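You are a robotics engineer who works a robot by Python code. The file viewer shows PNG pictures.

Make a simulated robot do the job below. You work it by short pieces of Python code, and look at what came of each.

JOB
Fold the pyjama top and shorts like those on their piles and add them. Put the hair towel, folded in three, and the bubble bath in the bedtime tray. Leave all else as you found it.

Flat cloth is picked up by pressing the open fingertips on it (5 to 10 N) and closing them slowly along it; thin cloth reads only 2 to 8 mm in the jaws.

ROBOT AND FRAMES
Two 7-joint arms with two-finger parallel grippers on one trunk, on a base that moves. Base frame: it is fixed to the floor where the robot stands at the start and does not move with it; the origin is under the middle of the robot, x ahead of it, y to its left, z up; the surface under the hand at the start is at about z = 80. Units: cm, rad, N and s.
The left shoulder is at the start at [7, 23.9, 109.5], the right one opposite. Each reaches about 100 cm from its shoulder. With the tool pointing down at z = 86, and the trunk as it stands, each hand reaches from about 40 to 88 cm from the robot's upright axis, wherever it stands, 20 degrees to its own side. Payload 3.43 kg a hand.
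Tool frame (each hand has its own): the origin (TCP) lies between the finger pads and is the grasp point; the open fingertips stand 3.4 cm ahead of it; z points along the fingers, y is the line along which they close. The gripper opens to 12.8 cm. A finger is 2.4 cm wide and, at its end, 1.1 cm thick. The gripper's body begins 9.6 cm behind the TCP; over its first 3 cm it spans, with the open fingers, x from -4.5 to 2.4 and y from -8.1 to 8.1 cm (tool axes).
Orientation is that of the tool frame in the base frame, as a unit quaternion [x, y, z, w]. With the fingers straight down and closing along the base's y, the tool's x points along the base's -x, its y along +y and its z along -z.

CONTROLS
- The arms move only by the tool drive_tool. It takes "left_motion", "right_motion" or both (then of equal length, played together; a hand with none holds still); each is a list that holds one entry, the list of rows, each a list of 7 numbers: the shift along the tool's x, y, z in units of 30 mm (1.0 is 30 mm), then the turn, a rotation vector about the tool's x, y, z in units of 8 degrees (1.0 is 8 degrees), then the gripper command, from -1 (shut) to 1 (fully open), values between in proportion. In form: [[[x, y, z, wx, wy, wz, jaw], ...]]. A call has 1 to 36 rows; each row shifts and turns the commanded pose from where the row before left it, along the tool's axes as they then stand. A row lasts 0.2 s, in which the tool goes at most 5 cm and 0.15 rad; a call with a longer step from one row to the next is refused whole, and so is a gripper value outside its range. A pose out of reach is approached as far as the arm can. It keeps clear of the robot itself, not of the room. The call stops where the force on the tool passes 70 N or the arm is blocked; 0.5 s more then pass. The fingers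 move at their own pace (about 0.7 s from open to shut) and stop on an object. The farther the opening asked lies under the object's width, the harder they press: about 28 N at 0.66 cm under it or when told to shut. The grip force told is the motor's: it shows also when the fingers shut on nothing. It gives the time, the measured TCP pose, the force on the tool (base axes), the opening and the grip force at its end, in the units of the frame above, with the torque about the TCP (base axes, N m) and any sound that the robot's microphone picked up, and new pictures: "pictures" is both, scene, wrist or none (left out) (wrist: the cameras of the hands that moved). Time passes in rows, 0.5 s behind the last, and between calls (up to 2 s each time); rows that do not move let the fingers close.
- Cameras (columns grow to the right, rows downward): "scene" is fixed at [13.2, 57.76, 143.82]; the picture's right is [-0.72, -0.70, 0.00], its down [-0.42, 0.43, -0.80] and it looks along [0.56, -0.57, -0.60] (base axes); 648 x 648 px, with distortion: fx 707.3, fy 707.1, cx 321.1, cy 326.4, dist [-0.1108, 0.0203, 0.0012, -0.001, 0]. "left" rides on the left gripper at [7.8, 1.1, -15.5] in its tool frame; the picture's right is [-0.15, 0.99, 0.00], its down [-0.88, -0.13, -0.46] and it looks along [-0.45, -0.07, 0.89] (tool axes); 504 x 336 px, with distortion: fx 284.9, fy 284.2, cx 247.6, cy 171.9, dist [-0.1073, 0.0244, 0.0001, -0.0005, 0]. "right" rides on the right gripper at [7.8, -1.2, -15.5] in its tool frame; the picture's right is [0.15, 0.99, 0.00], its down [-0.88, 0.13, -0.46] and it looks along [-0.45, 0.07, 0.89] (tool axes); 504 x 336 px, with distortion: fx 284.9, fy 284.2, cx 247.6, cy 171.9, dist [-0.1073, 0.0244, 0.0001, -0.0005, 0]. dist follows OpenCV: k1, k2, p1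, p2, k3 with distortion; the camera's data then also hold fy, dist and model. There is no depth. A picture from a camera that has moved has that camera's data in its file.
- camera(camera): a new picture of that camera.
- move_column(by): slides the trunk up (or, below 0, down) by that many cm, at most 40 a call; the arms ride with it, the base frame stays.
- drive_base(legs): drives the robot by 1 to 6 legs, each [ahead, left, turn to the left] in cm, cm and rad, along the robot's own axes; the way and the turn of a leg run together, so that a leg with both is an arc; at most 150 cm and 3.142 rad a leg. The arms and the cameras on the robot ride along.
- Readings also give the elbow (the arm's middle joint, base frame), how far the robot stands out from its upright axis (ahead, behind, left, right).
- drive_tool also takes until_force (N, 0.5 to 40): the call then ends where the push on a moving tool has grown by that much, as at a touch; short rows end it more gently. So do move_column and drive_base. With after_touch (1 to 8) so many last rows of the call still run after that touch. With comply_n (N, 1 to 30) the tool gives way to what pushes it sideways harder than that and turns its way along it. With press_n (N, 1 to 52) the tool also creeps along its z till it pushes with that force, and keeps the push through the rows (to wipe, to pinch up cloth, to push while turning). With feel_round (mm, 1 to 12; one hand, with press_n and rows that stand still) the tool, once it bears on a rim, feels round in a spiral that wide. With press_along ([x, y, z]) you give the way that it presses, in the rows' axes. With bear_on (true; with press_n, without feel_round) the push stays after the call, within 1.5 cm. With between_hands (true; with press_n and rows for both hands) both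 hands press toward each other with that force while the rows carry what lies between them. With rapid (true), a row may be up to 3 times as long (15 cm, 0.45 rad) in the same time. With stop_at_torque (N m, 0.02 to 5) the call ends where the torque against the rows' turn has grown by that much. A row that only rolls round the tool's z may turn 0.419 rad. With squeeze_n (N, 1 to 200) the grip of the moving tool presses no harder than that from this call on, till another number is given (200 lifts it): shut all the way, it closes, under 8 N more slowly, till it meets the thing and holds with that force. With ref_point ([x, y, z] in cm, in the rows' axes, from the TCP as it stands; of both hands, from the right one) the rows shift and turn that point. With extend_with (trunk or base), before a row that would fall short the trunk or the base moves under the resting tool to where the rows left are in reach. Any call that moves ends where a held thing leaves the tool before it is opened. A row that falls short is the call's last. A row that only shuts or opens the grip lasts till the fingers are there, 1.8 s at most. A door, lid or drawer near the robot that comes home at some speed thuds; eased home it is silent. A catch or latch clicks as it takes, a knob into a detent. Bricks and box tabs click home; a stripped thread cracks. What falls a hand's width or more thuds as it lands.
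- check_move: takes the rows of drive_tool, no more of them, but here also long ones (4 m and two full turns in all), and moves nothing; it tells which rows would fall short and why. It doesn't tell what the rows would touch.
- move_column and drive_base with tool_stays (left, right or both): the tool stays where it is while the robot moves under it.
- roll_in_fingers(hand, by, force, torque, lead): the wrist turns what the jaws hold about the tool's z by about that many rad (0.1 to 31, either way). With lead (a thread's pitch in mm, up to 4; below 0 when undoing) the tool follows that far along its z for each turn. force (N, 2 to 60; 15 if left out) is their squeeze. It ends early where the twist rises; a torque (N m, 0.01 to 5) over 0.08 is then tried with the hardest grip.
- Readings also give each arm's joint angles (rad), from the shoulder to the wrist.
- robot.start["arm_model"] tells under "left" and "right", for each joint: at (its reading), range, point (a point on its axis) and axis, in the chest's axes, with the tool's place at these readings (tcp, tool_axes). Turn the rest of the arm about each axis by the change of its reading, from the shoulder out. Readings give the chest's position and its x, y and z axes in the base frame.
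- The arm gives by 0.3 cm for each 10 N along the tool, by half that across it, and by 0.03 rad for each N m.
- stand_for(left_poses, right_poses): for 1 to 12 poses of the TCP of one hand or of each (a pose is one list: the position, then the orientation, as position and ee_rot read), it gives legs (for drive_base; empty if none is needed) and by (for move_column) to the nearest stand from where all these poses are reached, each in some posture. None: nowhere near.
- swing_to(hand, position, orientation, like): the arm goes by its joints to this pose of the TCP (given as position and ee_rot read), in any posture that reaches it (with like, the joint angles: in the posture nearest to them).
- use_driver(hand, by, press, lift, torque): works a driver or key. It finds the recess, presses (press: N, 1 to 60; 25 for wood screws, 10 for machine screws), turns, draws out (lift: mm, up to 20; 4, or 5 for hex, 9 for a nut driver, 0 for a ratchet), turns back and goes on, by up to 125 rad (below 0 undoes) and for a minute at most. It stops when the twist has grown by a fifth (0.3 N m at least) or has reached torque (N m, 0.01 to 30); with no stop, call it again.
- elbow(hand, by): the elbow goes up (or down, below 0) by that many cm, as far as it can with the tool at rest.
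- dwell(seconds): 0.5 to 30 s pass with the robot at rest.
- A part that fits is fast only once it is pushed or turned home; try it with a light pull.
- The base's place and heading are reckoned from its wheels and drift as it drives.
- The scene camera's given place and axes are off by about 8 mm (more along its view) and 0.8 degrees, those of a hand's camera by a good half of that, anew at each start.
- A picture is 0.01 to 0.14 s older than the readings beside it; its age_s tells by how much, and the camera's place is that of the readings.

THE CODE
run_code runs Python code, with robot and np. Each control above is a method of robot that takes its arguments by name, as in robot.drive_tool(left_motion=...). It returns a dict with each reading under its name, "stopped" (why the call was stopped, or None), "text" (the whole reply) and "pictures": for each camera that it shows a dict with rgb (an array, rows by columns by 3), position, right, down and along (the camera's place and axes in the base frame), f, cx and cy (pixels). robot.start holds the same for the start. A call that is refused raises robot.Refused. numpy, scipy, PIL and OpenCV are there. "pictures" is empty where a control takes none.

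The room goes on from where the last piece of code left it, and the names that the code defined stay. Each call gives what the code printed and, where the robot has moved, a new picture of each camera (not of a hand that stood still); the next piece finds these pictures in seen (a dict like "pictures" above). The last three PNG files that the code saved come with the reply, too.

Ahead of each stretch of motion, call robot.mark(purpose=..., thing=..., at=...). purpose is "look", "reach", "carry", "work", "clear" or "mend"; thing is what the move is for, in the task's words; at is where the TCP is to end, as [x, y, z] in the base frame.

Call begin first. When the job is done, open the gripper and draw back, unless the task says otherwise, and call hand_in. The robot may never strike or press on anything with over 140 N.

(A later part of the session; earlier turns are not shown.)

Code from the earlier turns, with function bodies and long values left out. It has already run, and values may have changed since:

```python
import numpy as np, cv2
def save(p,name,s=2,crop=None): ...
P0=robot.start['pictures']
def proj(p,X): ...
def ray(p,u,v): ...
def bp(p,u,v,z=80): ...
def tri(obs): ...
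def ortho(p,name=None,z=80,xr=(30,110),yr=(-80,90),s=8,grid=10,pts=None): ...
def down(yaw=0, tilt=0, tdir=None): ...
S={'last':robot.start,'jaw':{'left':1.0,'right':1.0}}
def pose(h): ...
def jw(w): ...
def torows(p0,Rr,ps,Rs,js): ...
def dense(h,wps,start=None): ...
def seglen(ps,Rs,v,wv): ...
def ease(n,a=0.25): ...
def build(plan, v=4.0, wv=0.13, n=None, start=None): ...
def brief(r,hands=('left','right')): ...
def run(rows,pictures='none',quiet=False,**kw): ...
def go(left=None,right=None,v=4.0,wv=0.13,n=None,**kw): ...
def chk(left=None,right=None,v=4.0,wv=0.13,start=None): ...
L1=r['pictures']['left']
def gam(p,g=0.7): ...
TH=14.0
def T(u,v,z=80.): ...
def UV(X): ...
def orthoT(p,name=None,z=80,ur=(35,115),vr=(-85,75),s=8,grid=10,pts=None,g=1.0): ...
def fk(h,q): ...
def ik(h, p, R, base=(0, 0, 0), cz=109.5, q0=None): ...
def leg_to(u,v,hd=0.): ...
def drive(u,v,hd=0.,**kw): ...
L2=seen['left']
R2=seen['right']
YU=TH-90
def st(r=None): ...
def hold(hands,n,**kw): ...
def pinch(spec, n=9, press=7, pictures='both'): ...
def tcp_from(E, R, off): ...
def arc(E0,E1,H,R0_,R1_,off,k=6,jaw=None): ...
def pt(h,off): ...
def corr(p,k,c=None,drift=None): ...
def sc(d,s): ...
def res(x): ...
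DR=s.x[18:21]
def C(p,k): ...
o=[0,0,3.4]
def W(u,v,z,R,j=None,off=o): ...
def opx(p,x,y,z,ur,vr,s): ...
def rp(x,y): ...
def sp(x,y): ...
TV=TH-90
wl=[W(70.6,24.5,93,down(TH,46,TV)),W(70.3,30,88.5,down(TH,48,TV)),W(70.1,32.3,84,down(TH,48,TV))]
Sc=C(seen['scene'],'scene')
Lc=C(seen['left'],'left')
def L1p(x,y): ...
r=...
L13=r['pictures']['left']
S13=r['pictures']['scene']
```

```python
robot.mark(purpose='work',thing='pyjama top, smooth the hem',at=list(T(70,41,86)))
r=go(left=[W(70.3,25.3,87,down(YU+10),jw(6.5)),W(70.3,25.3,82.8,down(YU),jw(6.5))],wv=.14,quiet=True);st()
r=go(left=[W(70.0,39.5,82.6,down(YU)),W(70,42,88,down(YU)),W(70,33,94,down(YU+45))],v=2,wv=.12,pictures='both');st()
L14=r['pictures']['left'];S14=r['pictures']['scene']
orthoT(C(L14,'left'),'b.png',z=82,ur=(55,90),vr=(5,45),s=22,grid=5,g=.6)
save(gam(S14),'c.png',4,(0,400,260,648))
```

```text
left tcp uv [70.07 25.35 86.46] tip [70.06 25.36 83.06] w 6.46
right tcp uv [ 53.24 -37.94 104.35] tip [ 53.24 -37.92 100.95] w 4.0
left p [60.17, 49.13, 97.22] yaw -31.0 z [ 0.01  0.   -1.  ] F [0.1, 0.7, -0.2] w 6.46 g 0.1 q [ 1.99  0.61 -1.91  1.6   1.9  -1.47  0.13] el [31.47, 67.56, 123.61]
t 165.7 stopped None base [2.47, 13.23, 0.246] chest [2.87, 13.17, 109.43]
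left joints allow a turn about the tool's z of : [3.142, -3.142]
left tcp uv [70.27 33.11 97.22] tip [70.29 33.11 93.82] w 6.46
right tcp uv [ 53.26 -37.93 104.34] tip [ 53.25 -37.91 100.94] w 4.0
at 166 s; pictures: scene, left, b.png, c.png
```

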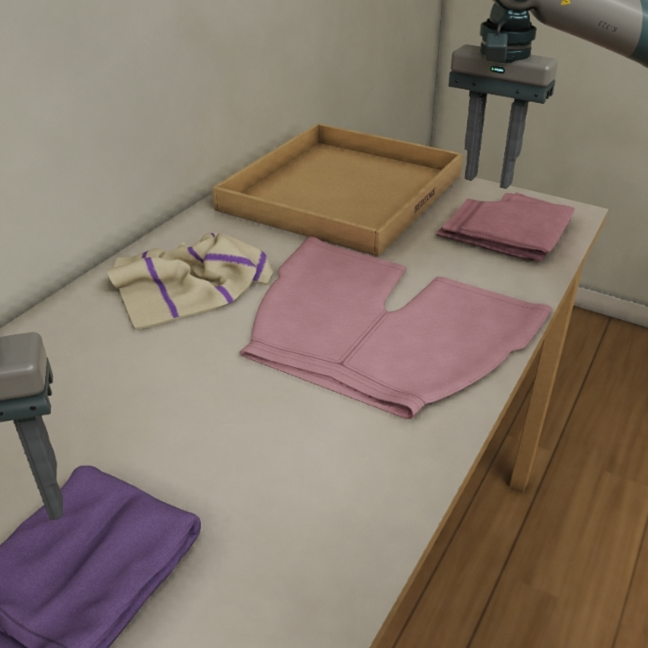

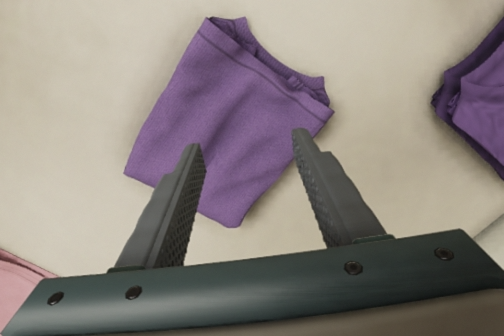

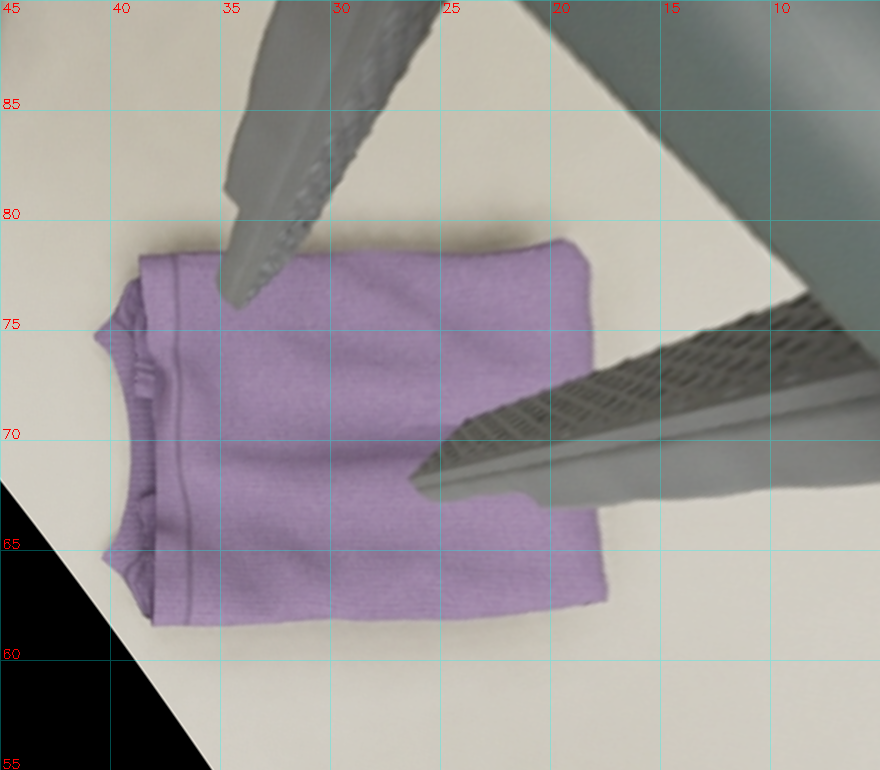

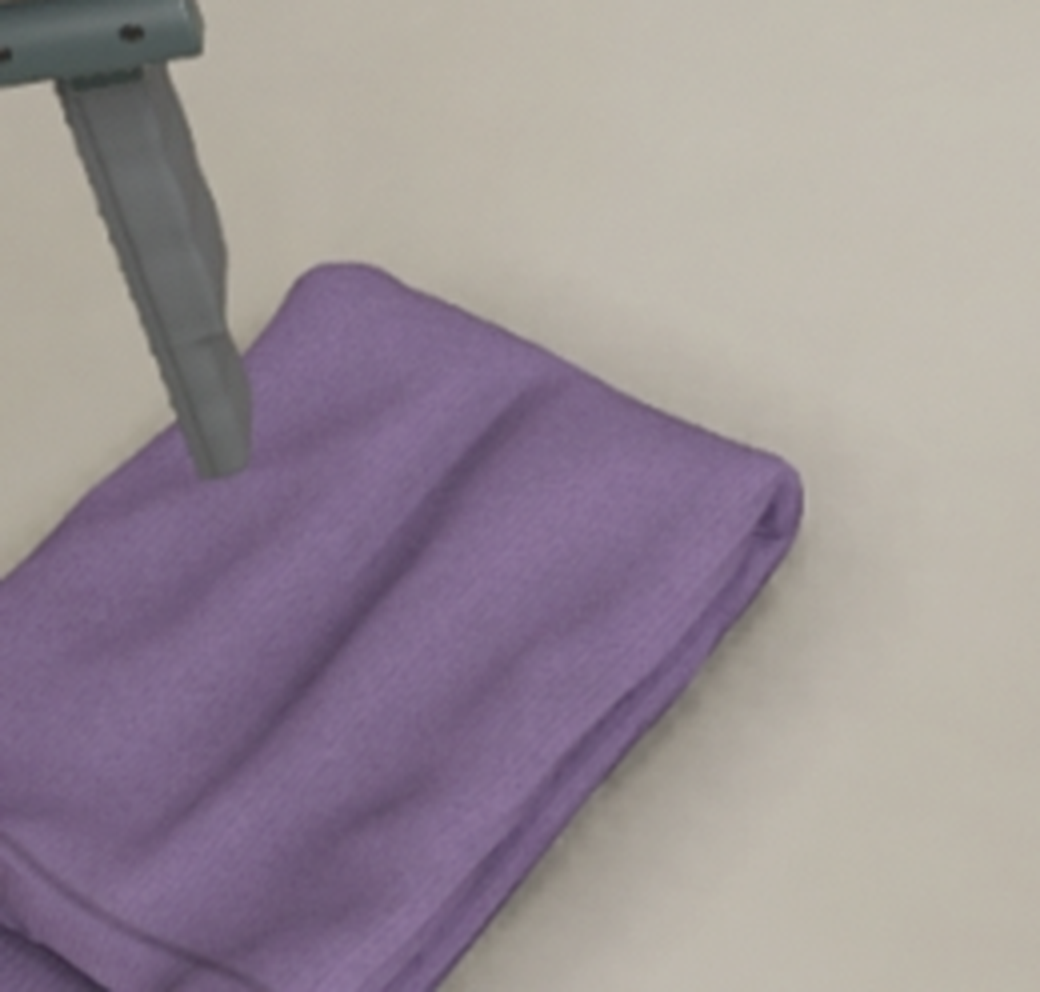

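```python
robot.mark(purpose='reach',thing='folded pyjama top',at=list(T(70.2,27,84.5)))
r=go(left=[W(70.2,27,86,down(YU+1.5),jw(9)),W(70.2,27,82.2,down(YU+1.5),jw(9))],wv=.14,quiet=True)
r=hold(['left'],8,press_n=4,quiet=True);st();print(r['left_contact_force'])
if r['left_contact_force'][2]<2: r=hold(['left'],5,press_n=4,quiet=True);st();print(r['left_contact_force'])
p=UV(pt('left',o))
wl=[W(47.0,33,p[2],down(TH))]
c=chk(left=wl,v=1.6,wv=.09)
robot.mark(purpose='carry',thing='folded pyjama top, to the table edge',at=list(wl[0][0]))
r=go(left=wl,v=1.5,wv=.09,press_n=4,pictures='both');st()
orthoT(C(r['pictures']['left'],'left'),'b.png',z=82,ur=(30,65),vr=(15,50),s=22,grid=5,g=.6)
```

```text
left tcp uv [70.31 26.82 84.79] tip [70.29 26.81 81.39] w 8.96
right tcp uv [ 53.24 -37.94 104.34] tip [ 53.24 -37.92 100.94] w 4.0
[0.4, 0.2, 1.8]
left tcp uv [70.21 26.85 84.73] tip [70.19 26.84 81.33] w 8.96
right tcp uv [ 53.24 -37.94 104.34] tip [ 53.24 -37.92 100.94] w 4.0
[0.0, 0.5, 2.9]
every row is in reach
left p [37.53, 43.26, 84.6] yaw 13.9 z [ 0. -0. -1.] F [1.3, 0.0, 5.0] w 8.95 g 0.0 q [ 1.85  0.83 -1.95  2.42  1.56 -1.31  1.56] el [25.57, 74.08, 116.92]
t 175.5 stopped None base [2.47, 13.23, 0.246] chest [2.79, 13.06, 109.41]
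left joints allow a turn about the tool's z of : [4.538, -1.396]
left tcp uv [46.88 32.9  84.6 ] tip [46.89 32.89 81.2 ] w 8.95
right tcp uv [ 53.25 -37.93 104.35] tip [ 53.24 -37.91 100.95] w 4.0
at 176 s; pictures: scene, left, b.png
```

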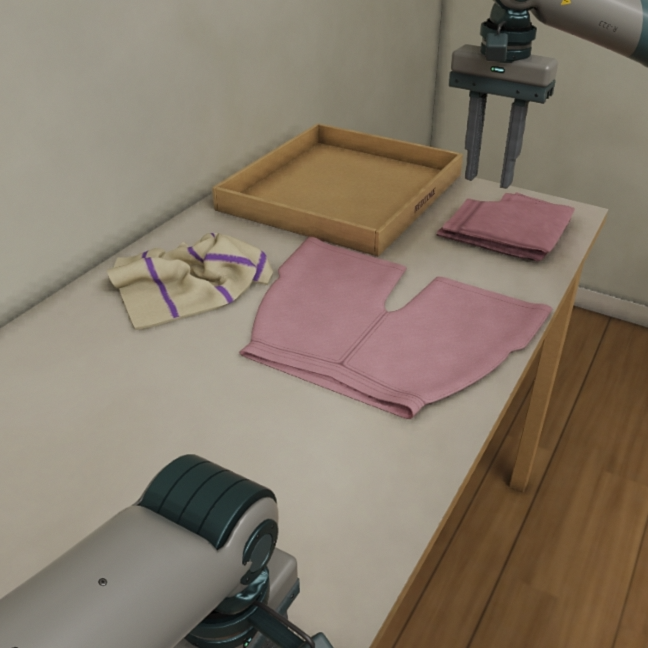

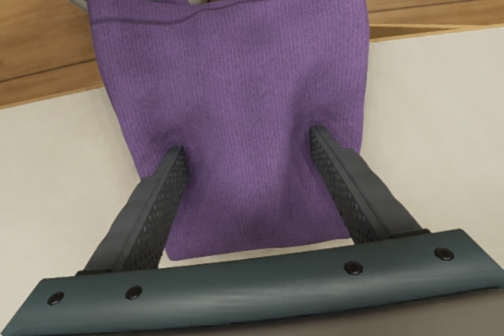

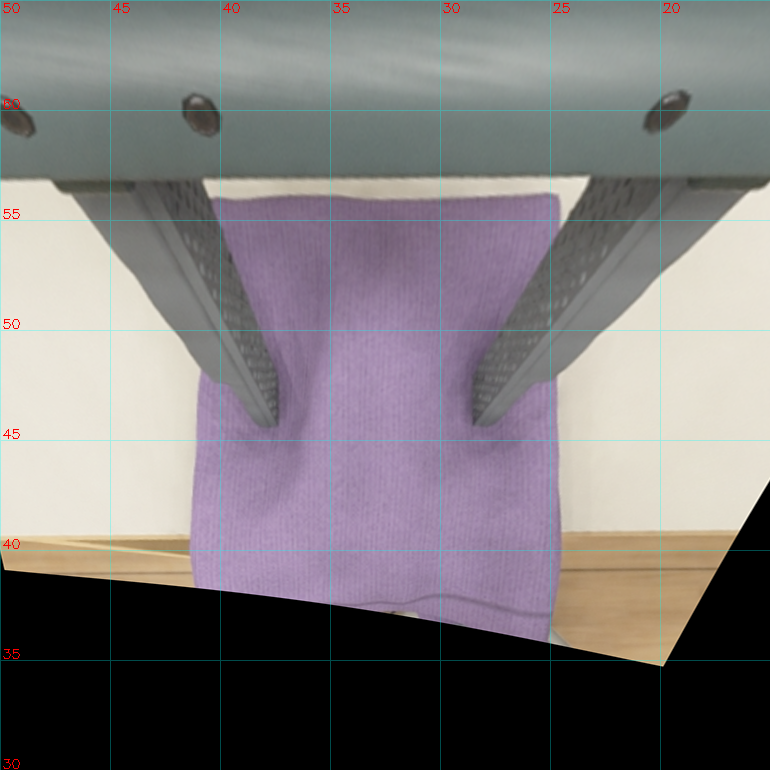

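```python
L0c=C(P0['left'],'left');L1c=C(L1,'left');R2c=corr(R2,'right',drift=DR);L2c=corr(L2,'left',drift=DR)
def cp(x0,y0,s): return lambda x,y:(x0+(x+.5)/s-.5,y0+(y+.5)/s-.5)
a1=cp(205,105,7);a0=cp(420,115,8);a2=cp(430,165,8)
print('collar tip R',[UV(tri([(L1c,*a1(256,622)),(L0c,*a0(380,274))])[0])],'lower',UV(tri([(L1c,*a1(256,572)),(L0c,*a0(300,204))])[0]))
print('shoulder R',UV(tri([(L1c,*a1(150,717)),(L0c,*a0(220,475)),(R2c,*a2(452,260))])[0]))
print('moon',UV(tri([(L1c,*a1(428,942)),(L0c,*a0(618,730)),(R2c,*a2(542,652))])[0]))
for z in (83,83.5,84):
    print(z,'far edge',UV(bp(R2c,*a2(470,935),z)),'collar L',UV(bp(L1c,*a1(577,590),z)),'left side',UV(bp(L1c,*a1(712,680),z)),UV(bp(L1c,*a1(712,1000),z)),'right side',UV(bp(L1c,*a1(240,1060),z)),'collar mid',UV(bp(L1c,*a1(420,630),z)))
print('wall',UV(bp(R2c,*a2(470,975),80.1)))
print('bottle cap',UV(tri([(L1c,*a1(651,308)),(L2c,121,162)])[0]),'base',UV(bp(L1c,*a1(588,165),80.1)))
q=np.array(S['last']['left_joint angles'])
for b in [(-8,30,0),(-12,33,0),(-15,30,0)]:
  for y in (YU,YU-180):
    q0=q.copy();q0[6]=0.3 if y==YU else -2.7
    print(b,y,ik('left',W(40.2,33,81,down(y,60,TH))[0],down(y,60,TH),b,q0=q0),ik('left',W(33,33,81,down(y,60,TH))[0],down(y,60,TH),b,q0=q0))
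for b in [(8,30,0),(12,33,0)]:
  for y in (YU,YU+180):
    q0=q.copy();q0[6]=-0.5 if y==YU else 2.5
    print(b,y,ik('left',W(92,54,85,down(y,45,TH))[0],down(y,45,TH),b,q0=q0),ik('left',W(100,54,99,down(y,45,TH))[0],down(y,45,TH),b,q0=q0))
```

```text
collar tip R [array([86.52, 49.14, 83.17])] lower [86.03 49.16 80.84]
shoulder R [89.77 45.56 83.11]
moon [99.59 53.85 83.31]
83 far edge [108.73  57.67  83.  ] collar L [86.24 59.1  83.  ] left side [89.95 63.36 83.  ] [103.47  63.66  83.  ] right side [104.72  46.92  83.  ] collar mid [87.26 54.19 83.  ]
83.5 far edge [108.23  56.94  83.5 ] collar L [85.93 59.04 83.5 ] left side [89.61 63.25 83.5 ] [103.01  63.56  83.5 ] right side [104.25  46.98  83.5 ] collar mid [86.95 54.18 83.5 ]
84 far edge [107.73  56.2   84.  ] collar L [85.63 58.98 84.  ] left side [89.27 63.15 84.  ] [102.54  63.45  84.  ] right side [103.77  47.03  84.  ] collar mid [86.64 54.16 84.  ]
wall [113.15  62.91  80.1 ]
bottle cap [73.27 59.96 91.5 ] base [73.52 60.03 80.1 ]
(-8, 30, 0) -76.0 (0.69, array([ 1.72, -0.13, -2.32,  2.48,  0.62, -1.98,  1.2 ])) (3.93, array([ 1.75, -0.37, -2.33,  2.48,  0.88, -1.98,  1.46]))
(-8, 30, 0) -256.0 (0.7, array([ 1.72, -0.13, -2.32,  2.48,  0.62, -1.98, -1.94])) (3.94, array([ 1.75, -0.37, -2.33,  2.48,  0.88, -1.98, -1.68]))
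(-12, 33, 0) -76.0 (0.0, array([ 1.66, -0.02, -2.2 ,  2.38,  0.53, -1.94,  0.94])) (0.27, array([ 1.77, -0.31, -2.31,  2.48,  0.78, -1.98,  1.36]))
(-12, 33, 0) -256.0 (0.0, array([ 1.61,  0.02, -2.15,  2.38,  0.5 , -1.98, -2.27])) (0.27, array([ 1.77, -0.31, -2.31,  2.48,  0.78, -1.98, -1.78]))
(-15, 30, 0) -76.0 (0.0, array([ 1.64,  0.12, -2.19,  2.37,  0.43, -1.88,  0.82])) (0.79, array([ 1.73, -0.14, -2.33,  2.48,  0.63, -1.98,  1.21]))
(-15, 30, 0) -256.0 (0.0, array([ 1.63,  0.13, -2.18,  2.37,  0.42, -1.88, -2.34])) (0.8, array([ 1.73, -0.14, -2.33,  2.48,  0.63, -1.98, -1.93]))
(8, 30, 0) -76.0 (0.0, array([ 1.65,  0.67, -1.85,  1.61,  0.87, -0.95, -0.32])) (0.0, array([ 1.81,  0.52, -1.81,  1.23,  1.24, -0.96, -0.7 ]))
(8, 30, 0) 104.0 (0.0, array([ 1.6 ,  0.68, -1.77,  1.61,  0.85, -0.99,  2.78])) (0.0, array([ 1.79,  0.53, -1.77,  1.23,  1.22, -0.98,  2.43]))
(12, 33, 0) -76.0 (0.0, array([ 1.66,  0.67, -1.86,  1.76,  0.81, -1.05, -0.19])) (0.0, array([ 1.76,  0.57, -1.66,  1.42,  1.1 , -1.11, -0.58]))
(12, 33, 0) 104.0 (0.0, array([ 1.54,  0.69, -1.69,  1.76,  0.77, -1.13,  2.86])) (0.0, array([ 1.83,  0.56, -1.79,  1.42,  1.15, -1.04,  2.6 ]))
at 176 s; pictures: none, as the robot has not moved
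```

```python
robot.mark(purpose='reach',thing='folded pyjama top, open end',at=list(T(37.3,33,82.7)))
r=go(left=[W(47,33,90,down(TH-15),jw(9))],v=3,quiet=True)
r=drive(-14,33);st()
Rg=down(YU,60,TH)
wl=[W(29,42,88,down(YU+25,35,TH),jw(9)),W(32,33,81.3,Rg,jw(9))]
c=chk(left=wl)
if 'every row is in reach' in c['text']:
    r=go(left=wl,wv=.14,pictures='both');st()
    save(gam(r['pictures']['left'],.7),'a.png',2.5)
```

```text
left p [13.36, 59.18, 93.06] yaw -0.5 z [-0.  0. -1.] F [-0.6, -0.1, -0.4] w 8.95 g 0.1 q [ 2.01  0.85 -1.85  2.39  1.81 -1.4   1.23] el [-0.86, 89.59, 121.94]
right p [37.18, -8.06, 104.32] yaw -75.6 z [-0.  0. -1.] F [-0.2, -0.3, 0.4] w 4.0 g 0.1 q [ 2.14  1.31 -1.74  1.86 -1.32  1.89 -1.  ] el [12.67, -29.21, 116.5]
t 180.3 stopped None base [-21.74, 28.6, 0.252] chest [-21.35, 28.59, 109.37]
base uv [-14.18  33.01   0.  ] 0.4385364372967455 [54.4, 29.9, 61.5, 72.0]
left tcp uv [27.28 54.19 93.06] tip [27.28 54.2  89.66] w 8.95
right tcp uv [ 34.13 -16.82 104.32] tip [ 34.12 -16.81 100.92] w 4.0
left hand would fall short: row 5, 6, 7, 8, 9 (row 5: joint 4 at its end (1 is at the shoulder); short by 1.7 cm and 0.14 rad; another posture of the arm reaches the last pose; with extend_with the robot looks for a place from which the rows are in reach)
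at 180 s; pictures: scene, right, left
```

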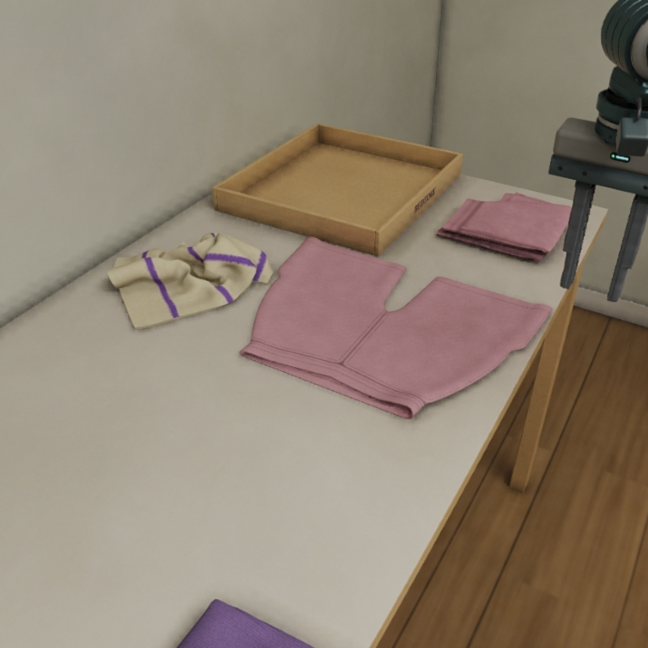

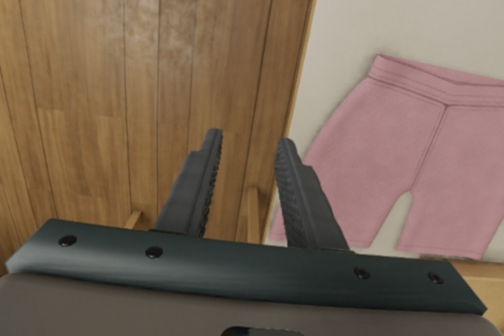

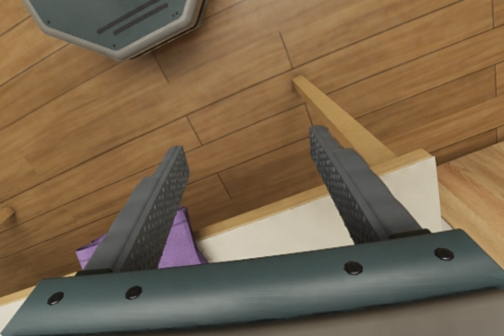

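```python
wl=[W(30,38,88,down(YU+30,15,TH),jw(9)),W(32,33,84,down(YU+5,42,TH),jw(9)),W(33,33,81.3,Rg,jw(9))]
c=chk(left=wl)
if 'every row is in reach' in c['text']:
    r=go(left=wl,wv=.14,pictures='both');st()
    save(gam(r['pictures']['left'],.7),'a.png',2.5)
```

```text
every row is in reach
left p [21.34, 39.21, 83.27] yaw -75.6 z [ 0.84  0.21 -0.5 ] F [0.7, -0.2, -0.8] w 8.95 g 0.0 q [ 1.8  -0.26 -2.3   2.48  0.74 -1.94  1.31] el [21.31, 50.72, 116.71]
t 184.0 stopped None base [-21.73, 28.6, 0.252] chest [-21.13, 28.37, 109.38]
left joints allow a turn about the tool's z of : [4.363, -1.745]
left tcp uv [30.19 32.88 83.27] tip [33.14 32.87 81.58] w 8.95
right tcp uv [ 34.1  -16.82 104.33] tip [ 34.11 -16.82 100.93] w 4.0
at 184 s; pictures: scene, left, a.png
```

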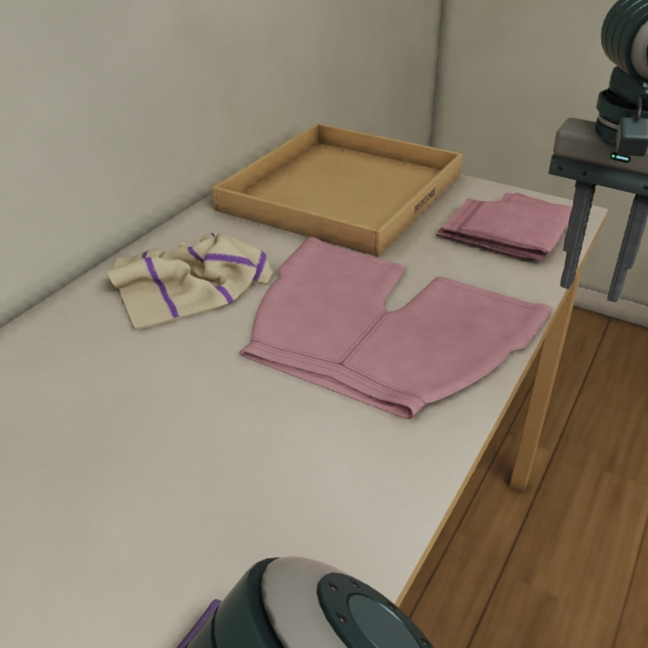

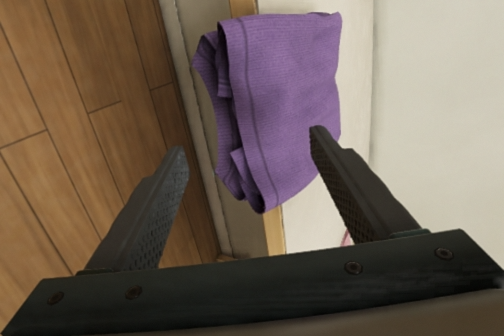

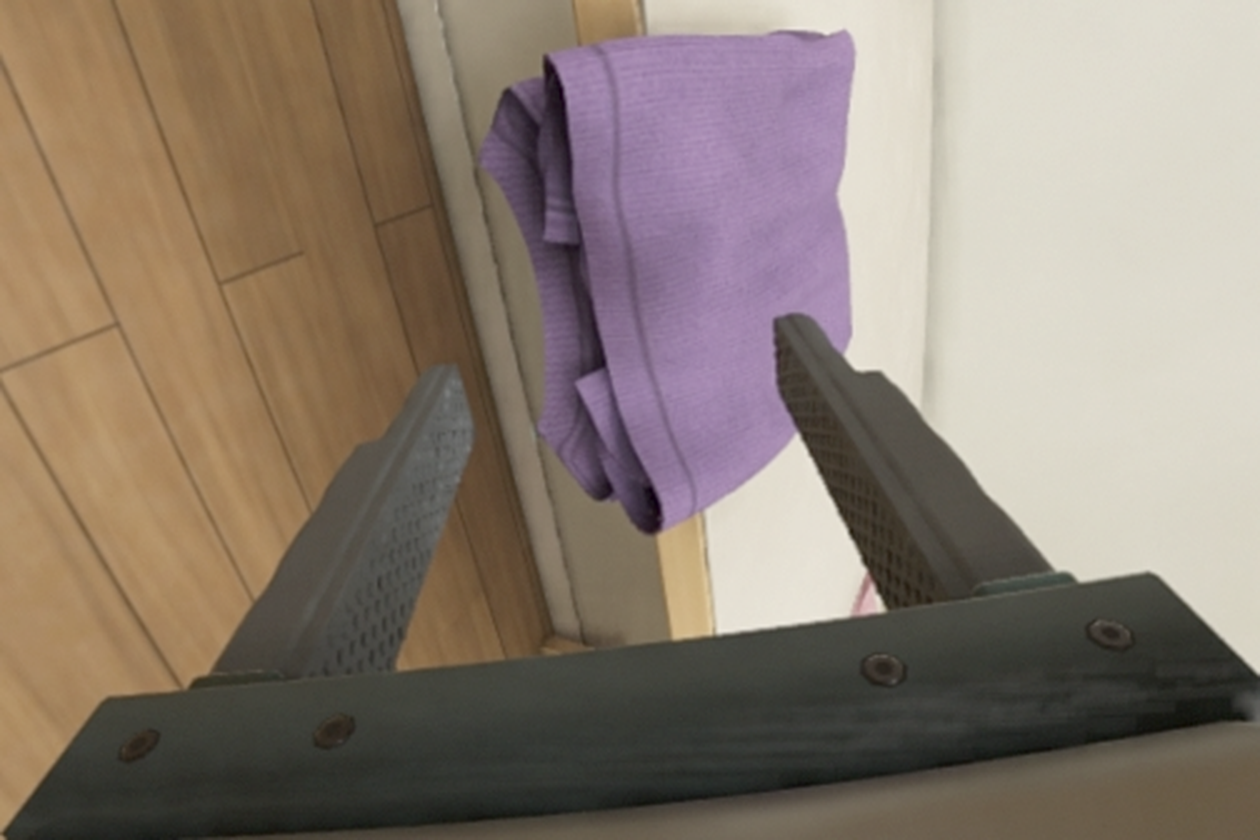

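```python
Lc=C(seen['left'],'left');a=cp(0,0,2.5)
def bpv(p,u,v,V):
    d=UV(ray(p,u,v)*1000)/1000;c=UV(p['position']);return c+d*(V-c[1])/d[1]
print('edge',UV(bp(Lc,*a(643,15),80.1)),UV(bp(Lc,*a(707,550),80.1)),UV(bp(Lc,*a(714,620),80.1)))
print('collar tips',bpv(Lc,*a(479,160),38),bpv(Lc,*a(538,432),27.8),'mid',bpv(Lc,*a(541,300),33))
print('hem',bpv(Lc,*a(546,55),41.2),bpv(Lc,*a(592,300),33),bpv(Lc,*a(655,532),24.8))
print('corners z81.5',UV(bp(Lc,*a(546,55),81.2)),UV(bp(Lc,*a(655,532),81)),UV(bp(Lc,*a(850,33),82.3)))
```

```text
edge [40.23 42.32 80.1 ] [40.55 20.44 80.1 ] [40.54 16.11 80.1 ]
collar tips [42.7  38.   69.89] [37.03 27.8  74.75] mid [38.43 33.   75.14]
hem [28.76 41.2  83.89] [38.59 33.   77.4 ] [35.89 24.8  80.32]
corners z81.5 [32.7  41.35 81.2 ] [34.78 25.73 81.  ] [59.96 41.06 82.3 ]
at 184 s; pictures: none, as the robot has not moved
```

```python
r=go(left=[W(35.5,33.1,80.8,Rg,jw(11.5)),W(40.0,33.1,80.8,Rg,jw(11.5))],v=2,until_force=8,pictures='wrist');st()
save(gam(r['pictures']['left'],.7),'b.png',2.5)
if not r['stopped']:
    r=run({'left':[[0,0,0,0,0,0,jw(w)] for w in (10,8.5,7,5.5,4.2,3,2,1,0,0,0)]},pictures='wrist');st()
    save(gam(r['pictures']['left'],.7),'a.png',2.5)
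```

```text
left p [27.92, 41.18, 82.25] yaw -76.6 z [ 0.84  0.21 -0.5 ] F [0.1, 0.6, -0.3] w 11.49 g 0.0 q [ 1.86 -0.16 -2.37  2.35  0.63 -1.74  1.16] el [21.13, 54.94, 119.14]
t 187.6 stopped None base [-21.73, 28.6, 0.252] chest [-21.12, 28.38, 109.38]
left joints allow a turn about the tool's z of : [0.873, -2.269]
left tcp uv [37.05 33.2  82.25] tip [40.   33.21 80.55] w 11.49
right tcp uv [ 34.1  -16.83 104.32] tip [ 34.11 -16.83 100.92] w 4.0
left p [27.78, 41.15, 82.3] yaw -76.3 z [ 0.84  0.21 -0.5 ] F [0.4, -0.1, 3.1] w 0.54 g 19.8 q [ 1.86 -0.15 -2.37  2.35  0.63 -1.74  1.16] el [21.07, 55.09, 119.22]
t 192.1 stopped None base [-21.73, 28.6, 0.252] chest [-21.14, 28.38, 109.39]
left_mean force : [0.07, 0.0, 0.67]
right_mean force : [-0.12, 0.15, 0.0]
left joints allow a turn about the tool's z of : [0.873, -2.269]
left tcp uv [36.91 33.21 82.3 ] tip [39.86 33.22 80.6 ] w 0.54
right tcp uv [ 34.1  -16.83 104.32] tip [ 34.11 -16.83 100.92] w 4.0
at 192 s; pictures: scene, left, b.png, a.png
```

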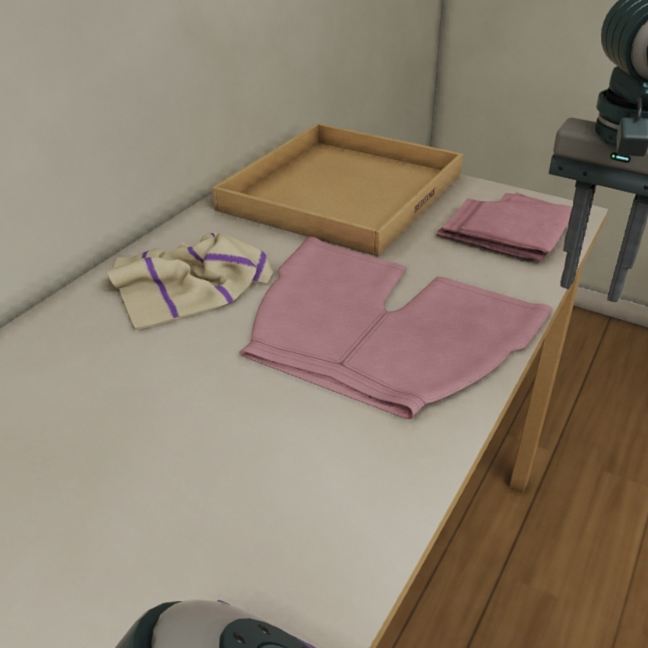

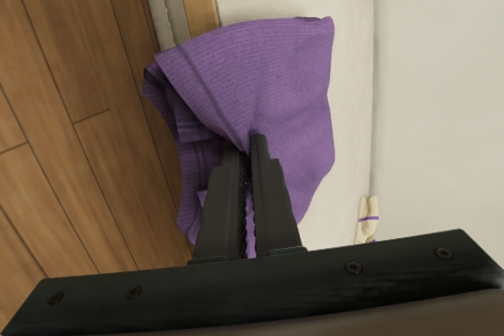

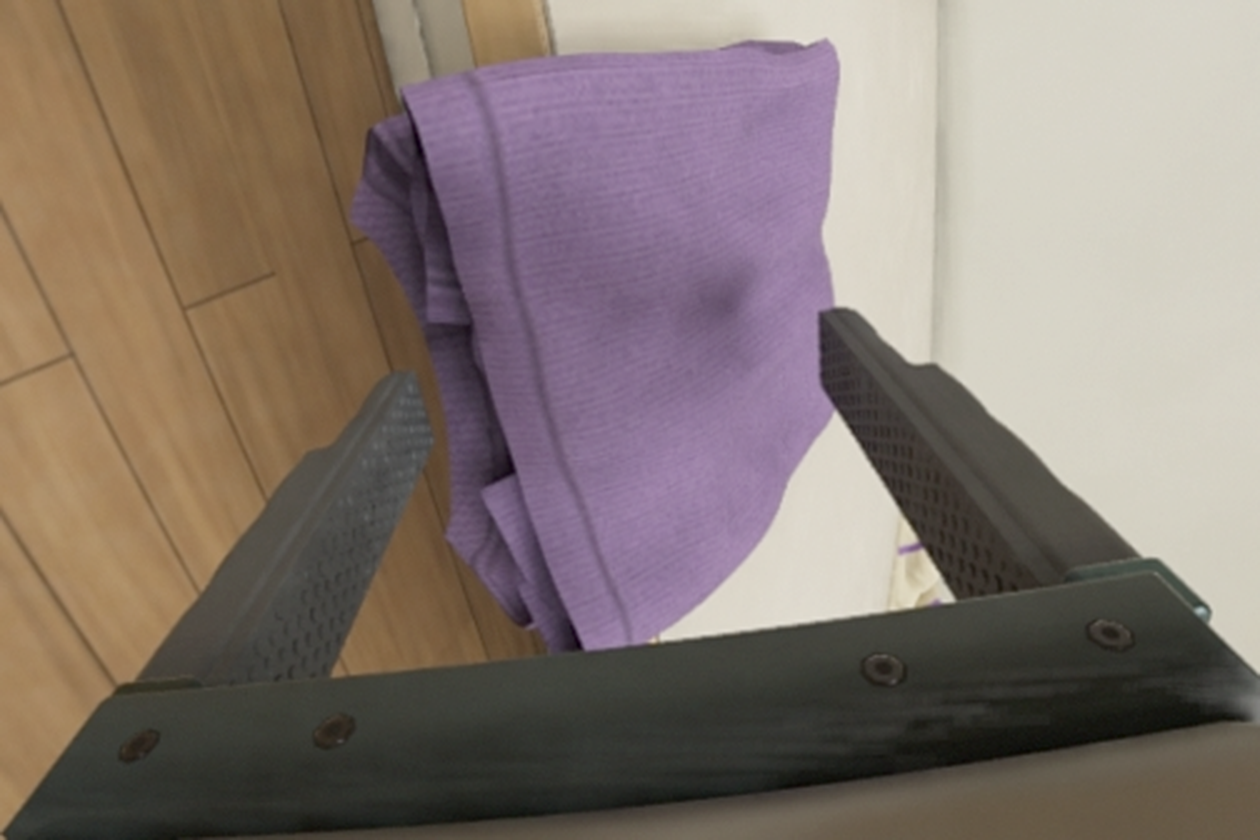

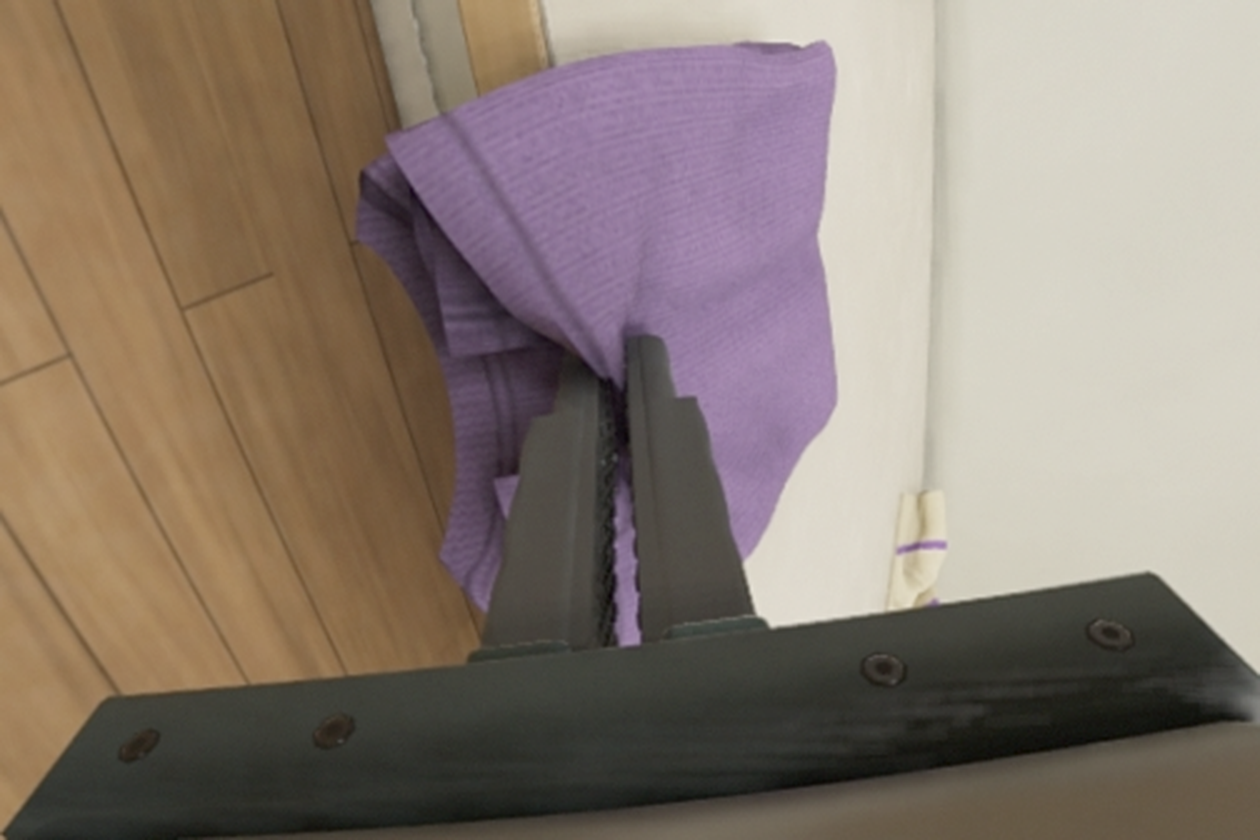

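```python
Lb=C(r['pictures']['left'],'left')
robot.mark(purpose='mend',thing='folded pyjama top, open end',at=list(T(30,33,80)))
r=go(left=[W(40.0,33.2,81.3,Rg,jw(2))],n=3,quiet=True)
r=go(left=[W(35,33.2,83.3,Rg,jw(4)),W(33,33.1,79,Rg,jw(11.5))],v=2.5,pictures='wrist');st()
Ld=C(r['pictures']['left'],'left');save(gam(r['pictures']['left'],.7),'a.png',2.5)
print(UV(tri([(Lc,*a(479,160)),(Lb,*a(357,230))])[0]),UV(tri([(Lc,*a(538,432)),(Lb,*a(440,558))])[0]))
```

```text
left p [21.28, 39.59, 80.72] yaw -76.4 z [ 0.84  0.21 -0.5 ] F [1.0, -0.3, 0.0] w 11.55 g 0.1 q [ 1.76 -0.28 -2.37  2.45  0.69 -1.94  1.33] el [21.93, 49.81, 114.7]
t 195.9 stopped None base [-21.73, 28.6, 0.252] chest [-21.18, 28.36, 109.39]
left joints allow a turn about the tool's z of : [4.363, -1.745]
left tcp uv [30.23 33.27 80.72] tip [33.17 33.26 79.03] w 11.55
right tcp uv [ 34.1  -16.82 104.34] tip [ 34.11 -16.82 100.94] w 4.0
[36.94 38.47 74.87] [34.88 29.14 76.64]
at 196 s; pictures: scene, left, a.png
```

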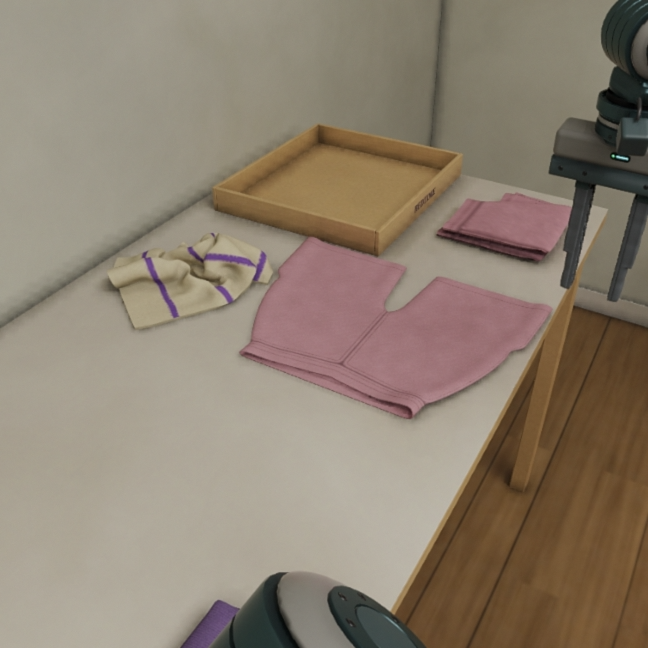

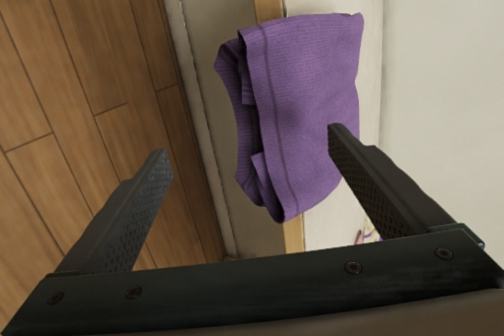

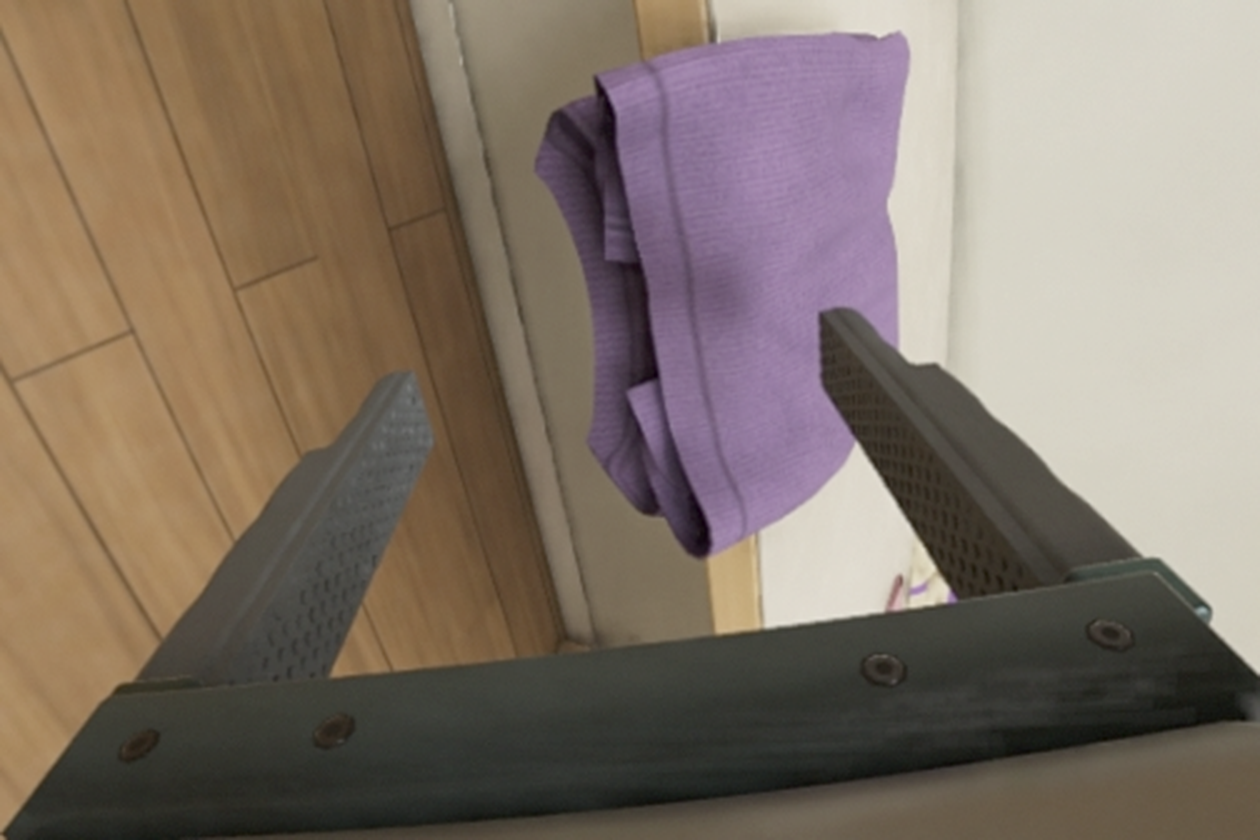

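```python
r=go(left=[W(42.6,33.2,79.3,Rg,jw(11.5))],v=2,until_force=8,pictures='wrist');st()
save(gam(r['pictures']['left'],.7),'b.png',2.5)
if not r['stopped']:
    p0,Rr=pose('left');ws=[10.3,9,7.7,6.4,5.1,3.8,2.6,1.5,0.7,0,0,0];yv=Rg.apply([0,1,0]);ps=[]
    for w in ws:
        w_=max(w,0.8);s_=(11.5-w_)/10.7;corner=T(39.7,33.2,74.3+s_*6.2);ps.append(tcp_from(corner+yv*w_/2,Rg,o))
    r=run({'left':torows(p0,Rr,ps,[Rg]*len(ws),[jw(w) for w in ws])},pictures='wrist');st()
    save(gam(r['pictures']['left'],.7),'a.png',2.5)
```

```text
left p [30.28, 41.82, 81.08] yaw -76.6 z [ 0.84  0.21 -0.5 ] F [0.3, -0.4, 0.1] w 11.55 g 0.1 q [ 1.82 -0.11 -2.38  2.28  0.56 -1.69  1.1 ] el [20.99, 57.33, 118.23]
t 200.4 stopped None base [-21.73, 28.6, 0.252] chest [-21.16, 28.39, 109.37]
left joints allow a turn about the tool's z of : [4.363, -4.014]
left tcp uv [39.5  33.25 81.08] tip [42.44 33.25 79.38] w 11.55
right tcp uv [ 34.11 -16.82 104.32] tip [ 34.11 -16.82 100.92] w 4.0
left p [27.86, 40.87, 82.47] yaw -75.1 z [ 0.84  0.22 -0.5 ] F [0.5, 0.7, 1.9] w 0.75 g 26.7 q [ 1.83 -0.12 -2.33  2.34  0.62 -1.76  1.13] el [21.14, 56.16, 117.98]
t 203.3 stopped None base [-21.73, 28.6, 0.252] chest [-21.18, 28.38, 109.37]
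left_mean force : [0.8, 0.86, 1.75]
right_mean force : [0.19, 0.26, -0.02]
left joints allow a turn about the tool's z of : [1.047, -2.269]
left tcp uv [36.92 32.92 82.47] tip [39.86 32.94 80.76] w 0.75
right tcp uv [ 34.1  -16.82 104.32] tip [ 34.11 -16.82 100.92] w 4.0
at 203 s; pictures: scene, left, b.png, a.png
```

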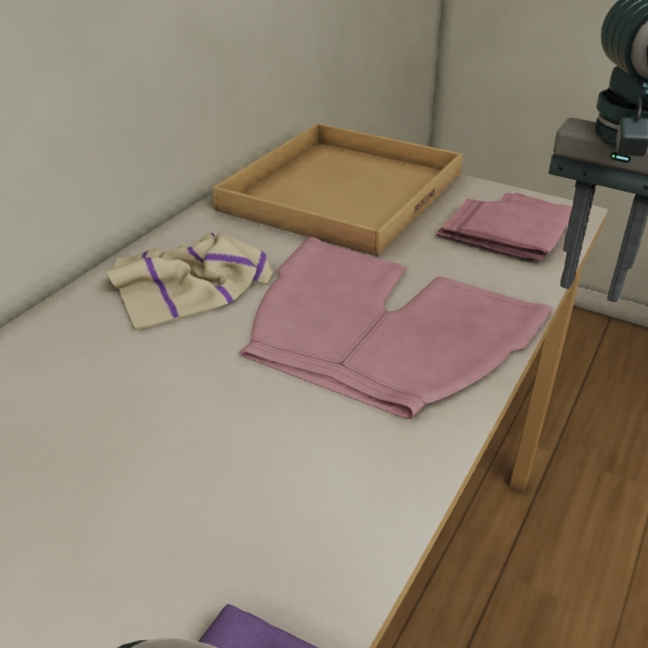

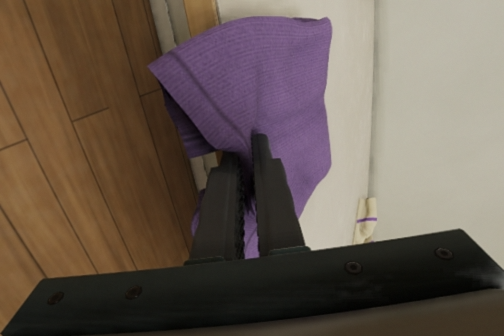

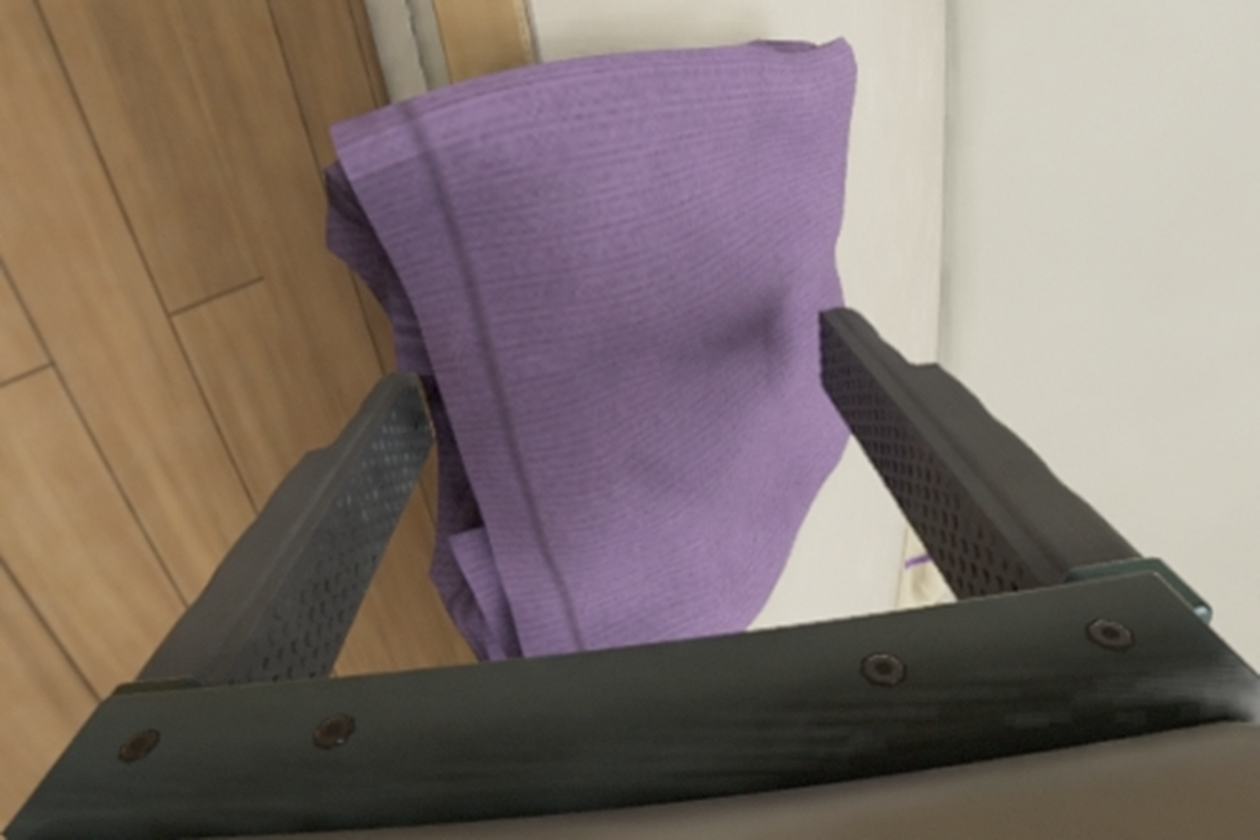

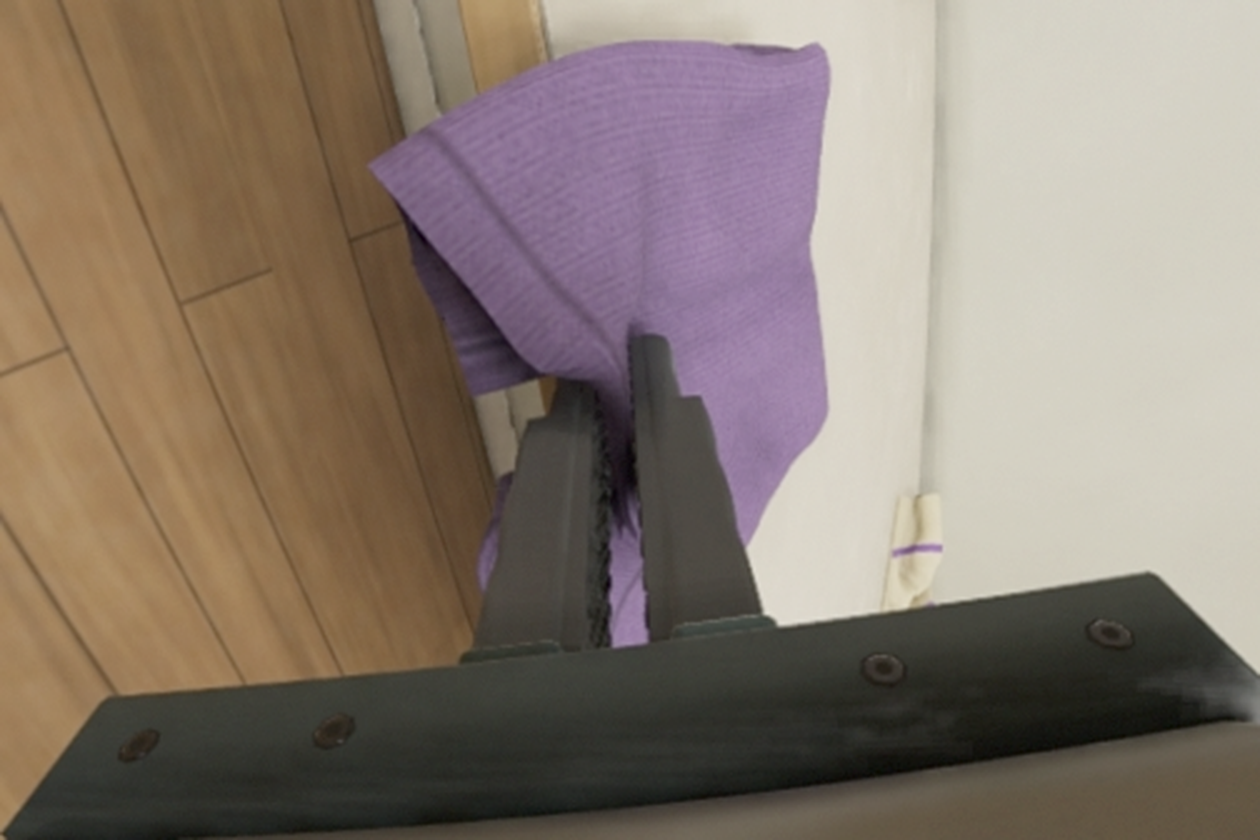

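```python
robot.mark(purpose='carry',thing='folded pyjama top',at=list(T(52,33,106)))
wl=[W(41,33,87,down(YU,52,TH)),W(47,33,96,down(YU,35,TH)),W(53,33,103,down(YU,15,TH))]
c=chk(left=wl)
r=go(left=wl,v=2.2,wv=.1,pictures='both');st()
save(gam(r['pictures']['left'],.6),'a.png',2.5)
```

```text
every row is in reach
left p [42.64, 44.89, 106.22] yaw -76.0 z [ 0.26  0.06 -0.97] F [0.3, -0.2, -1.3] w 0.72 g 25.9 q [ 2.14  0.21 -1.9   1.48  1.9  -1.34 -0.39] el [13.02, 68.36, 131.37]
t 207.1 stopped None base [-21.73, 28.6, 0.252] chest [-21.14, 28.43, 109.38]
left joints allow a turn about the tool's z of : [2.618, -3.665]
left tcp uv [ 52.23  33.24 106.22] tip [ 53.12  33.22 102.94] w 0.72
right tcp uv [ 34.1  -16.82 104.33] tip [ 34.11 -16.82 100.93] w 4.0
at 207 s; pictures: scene, left, a.png
```

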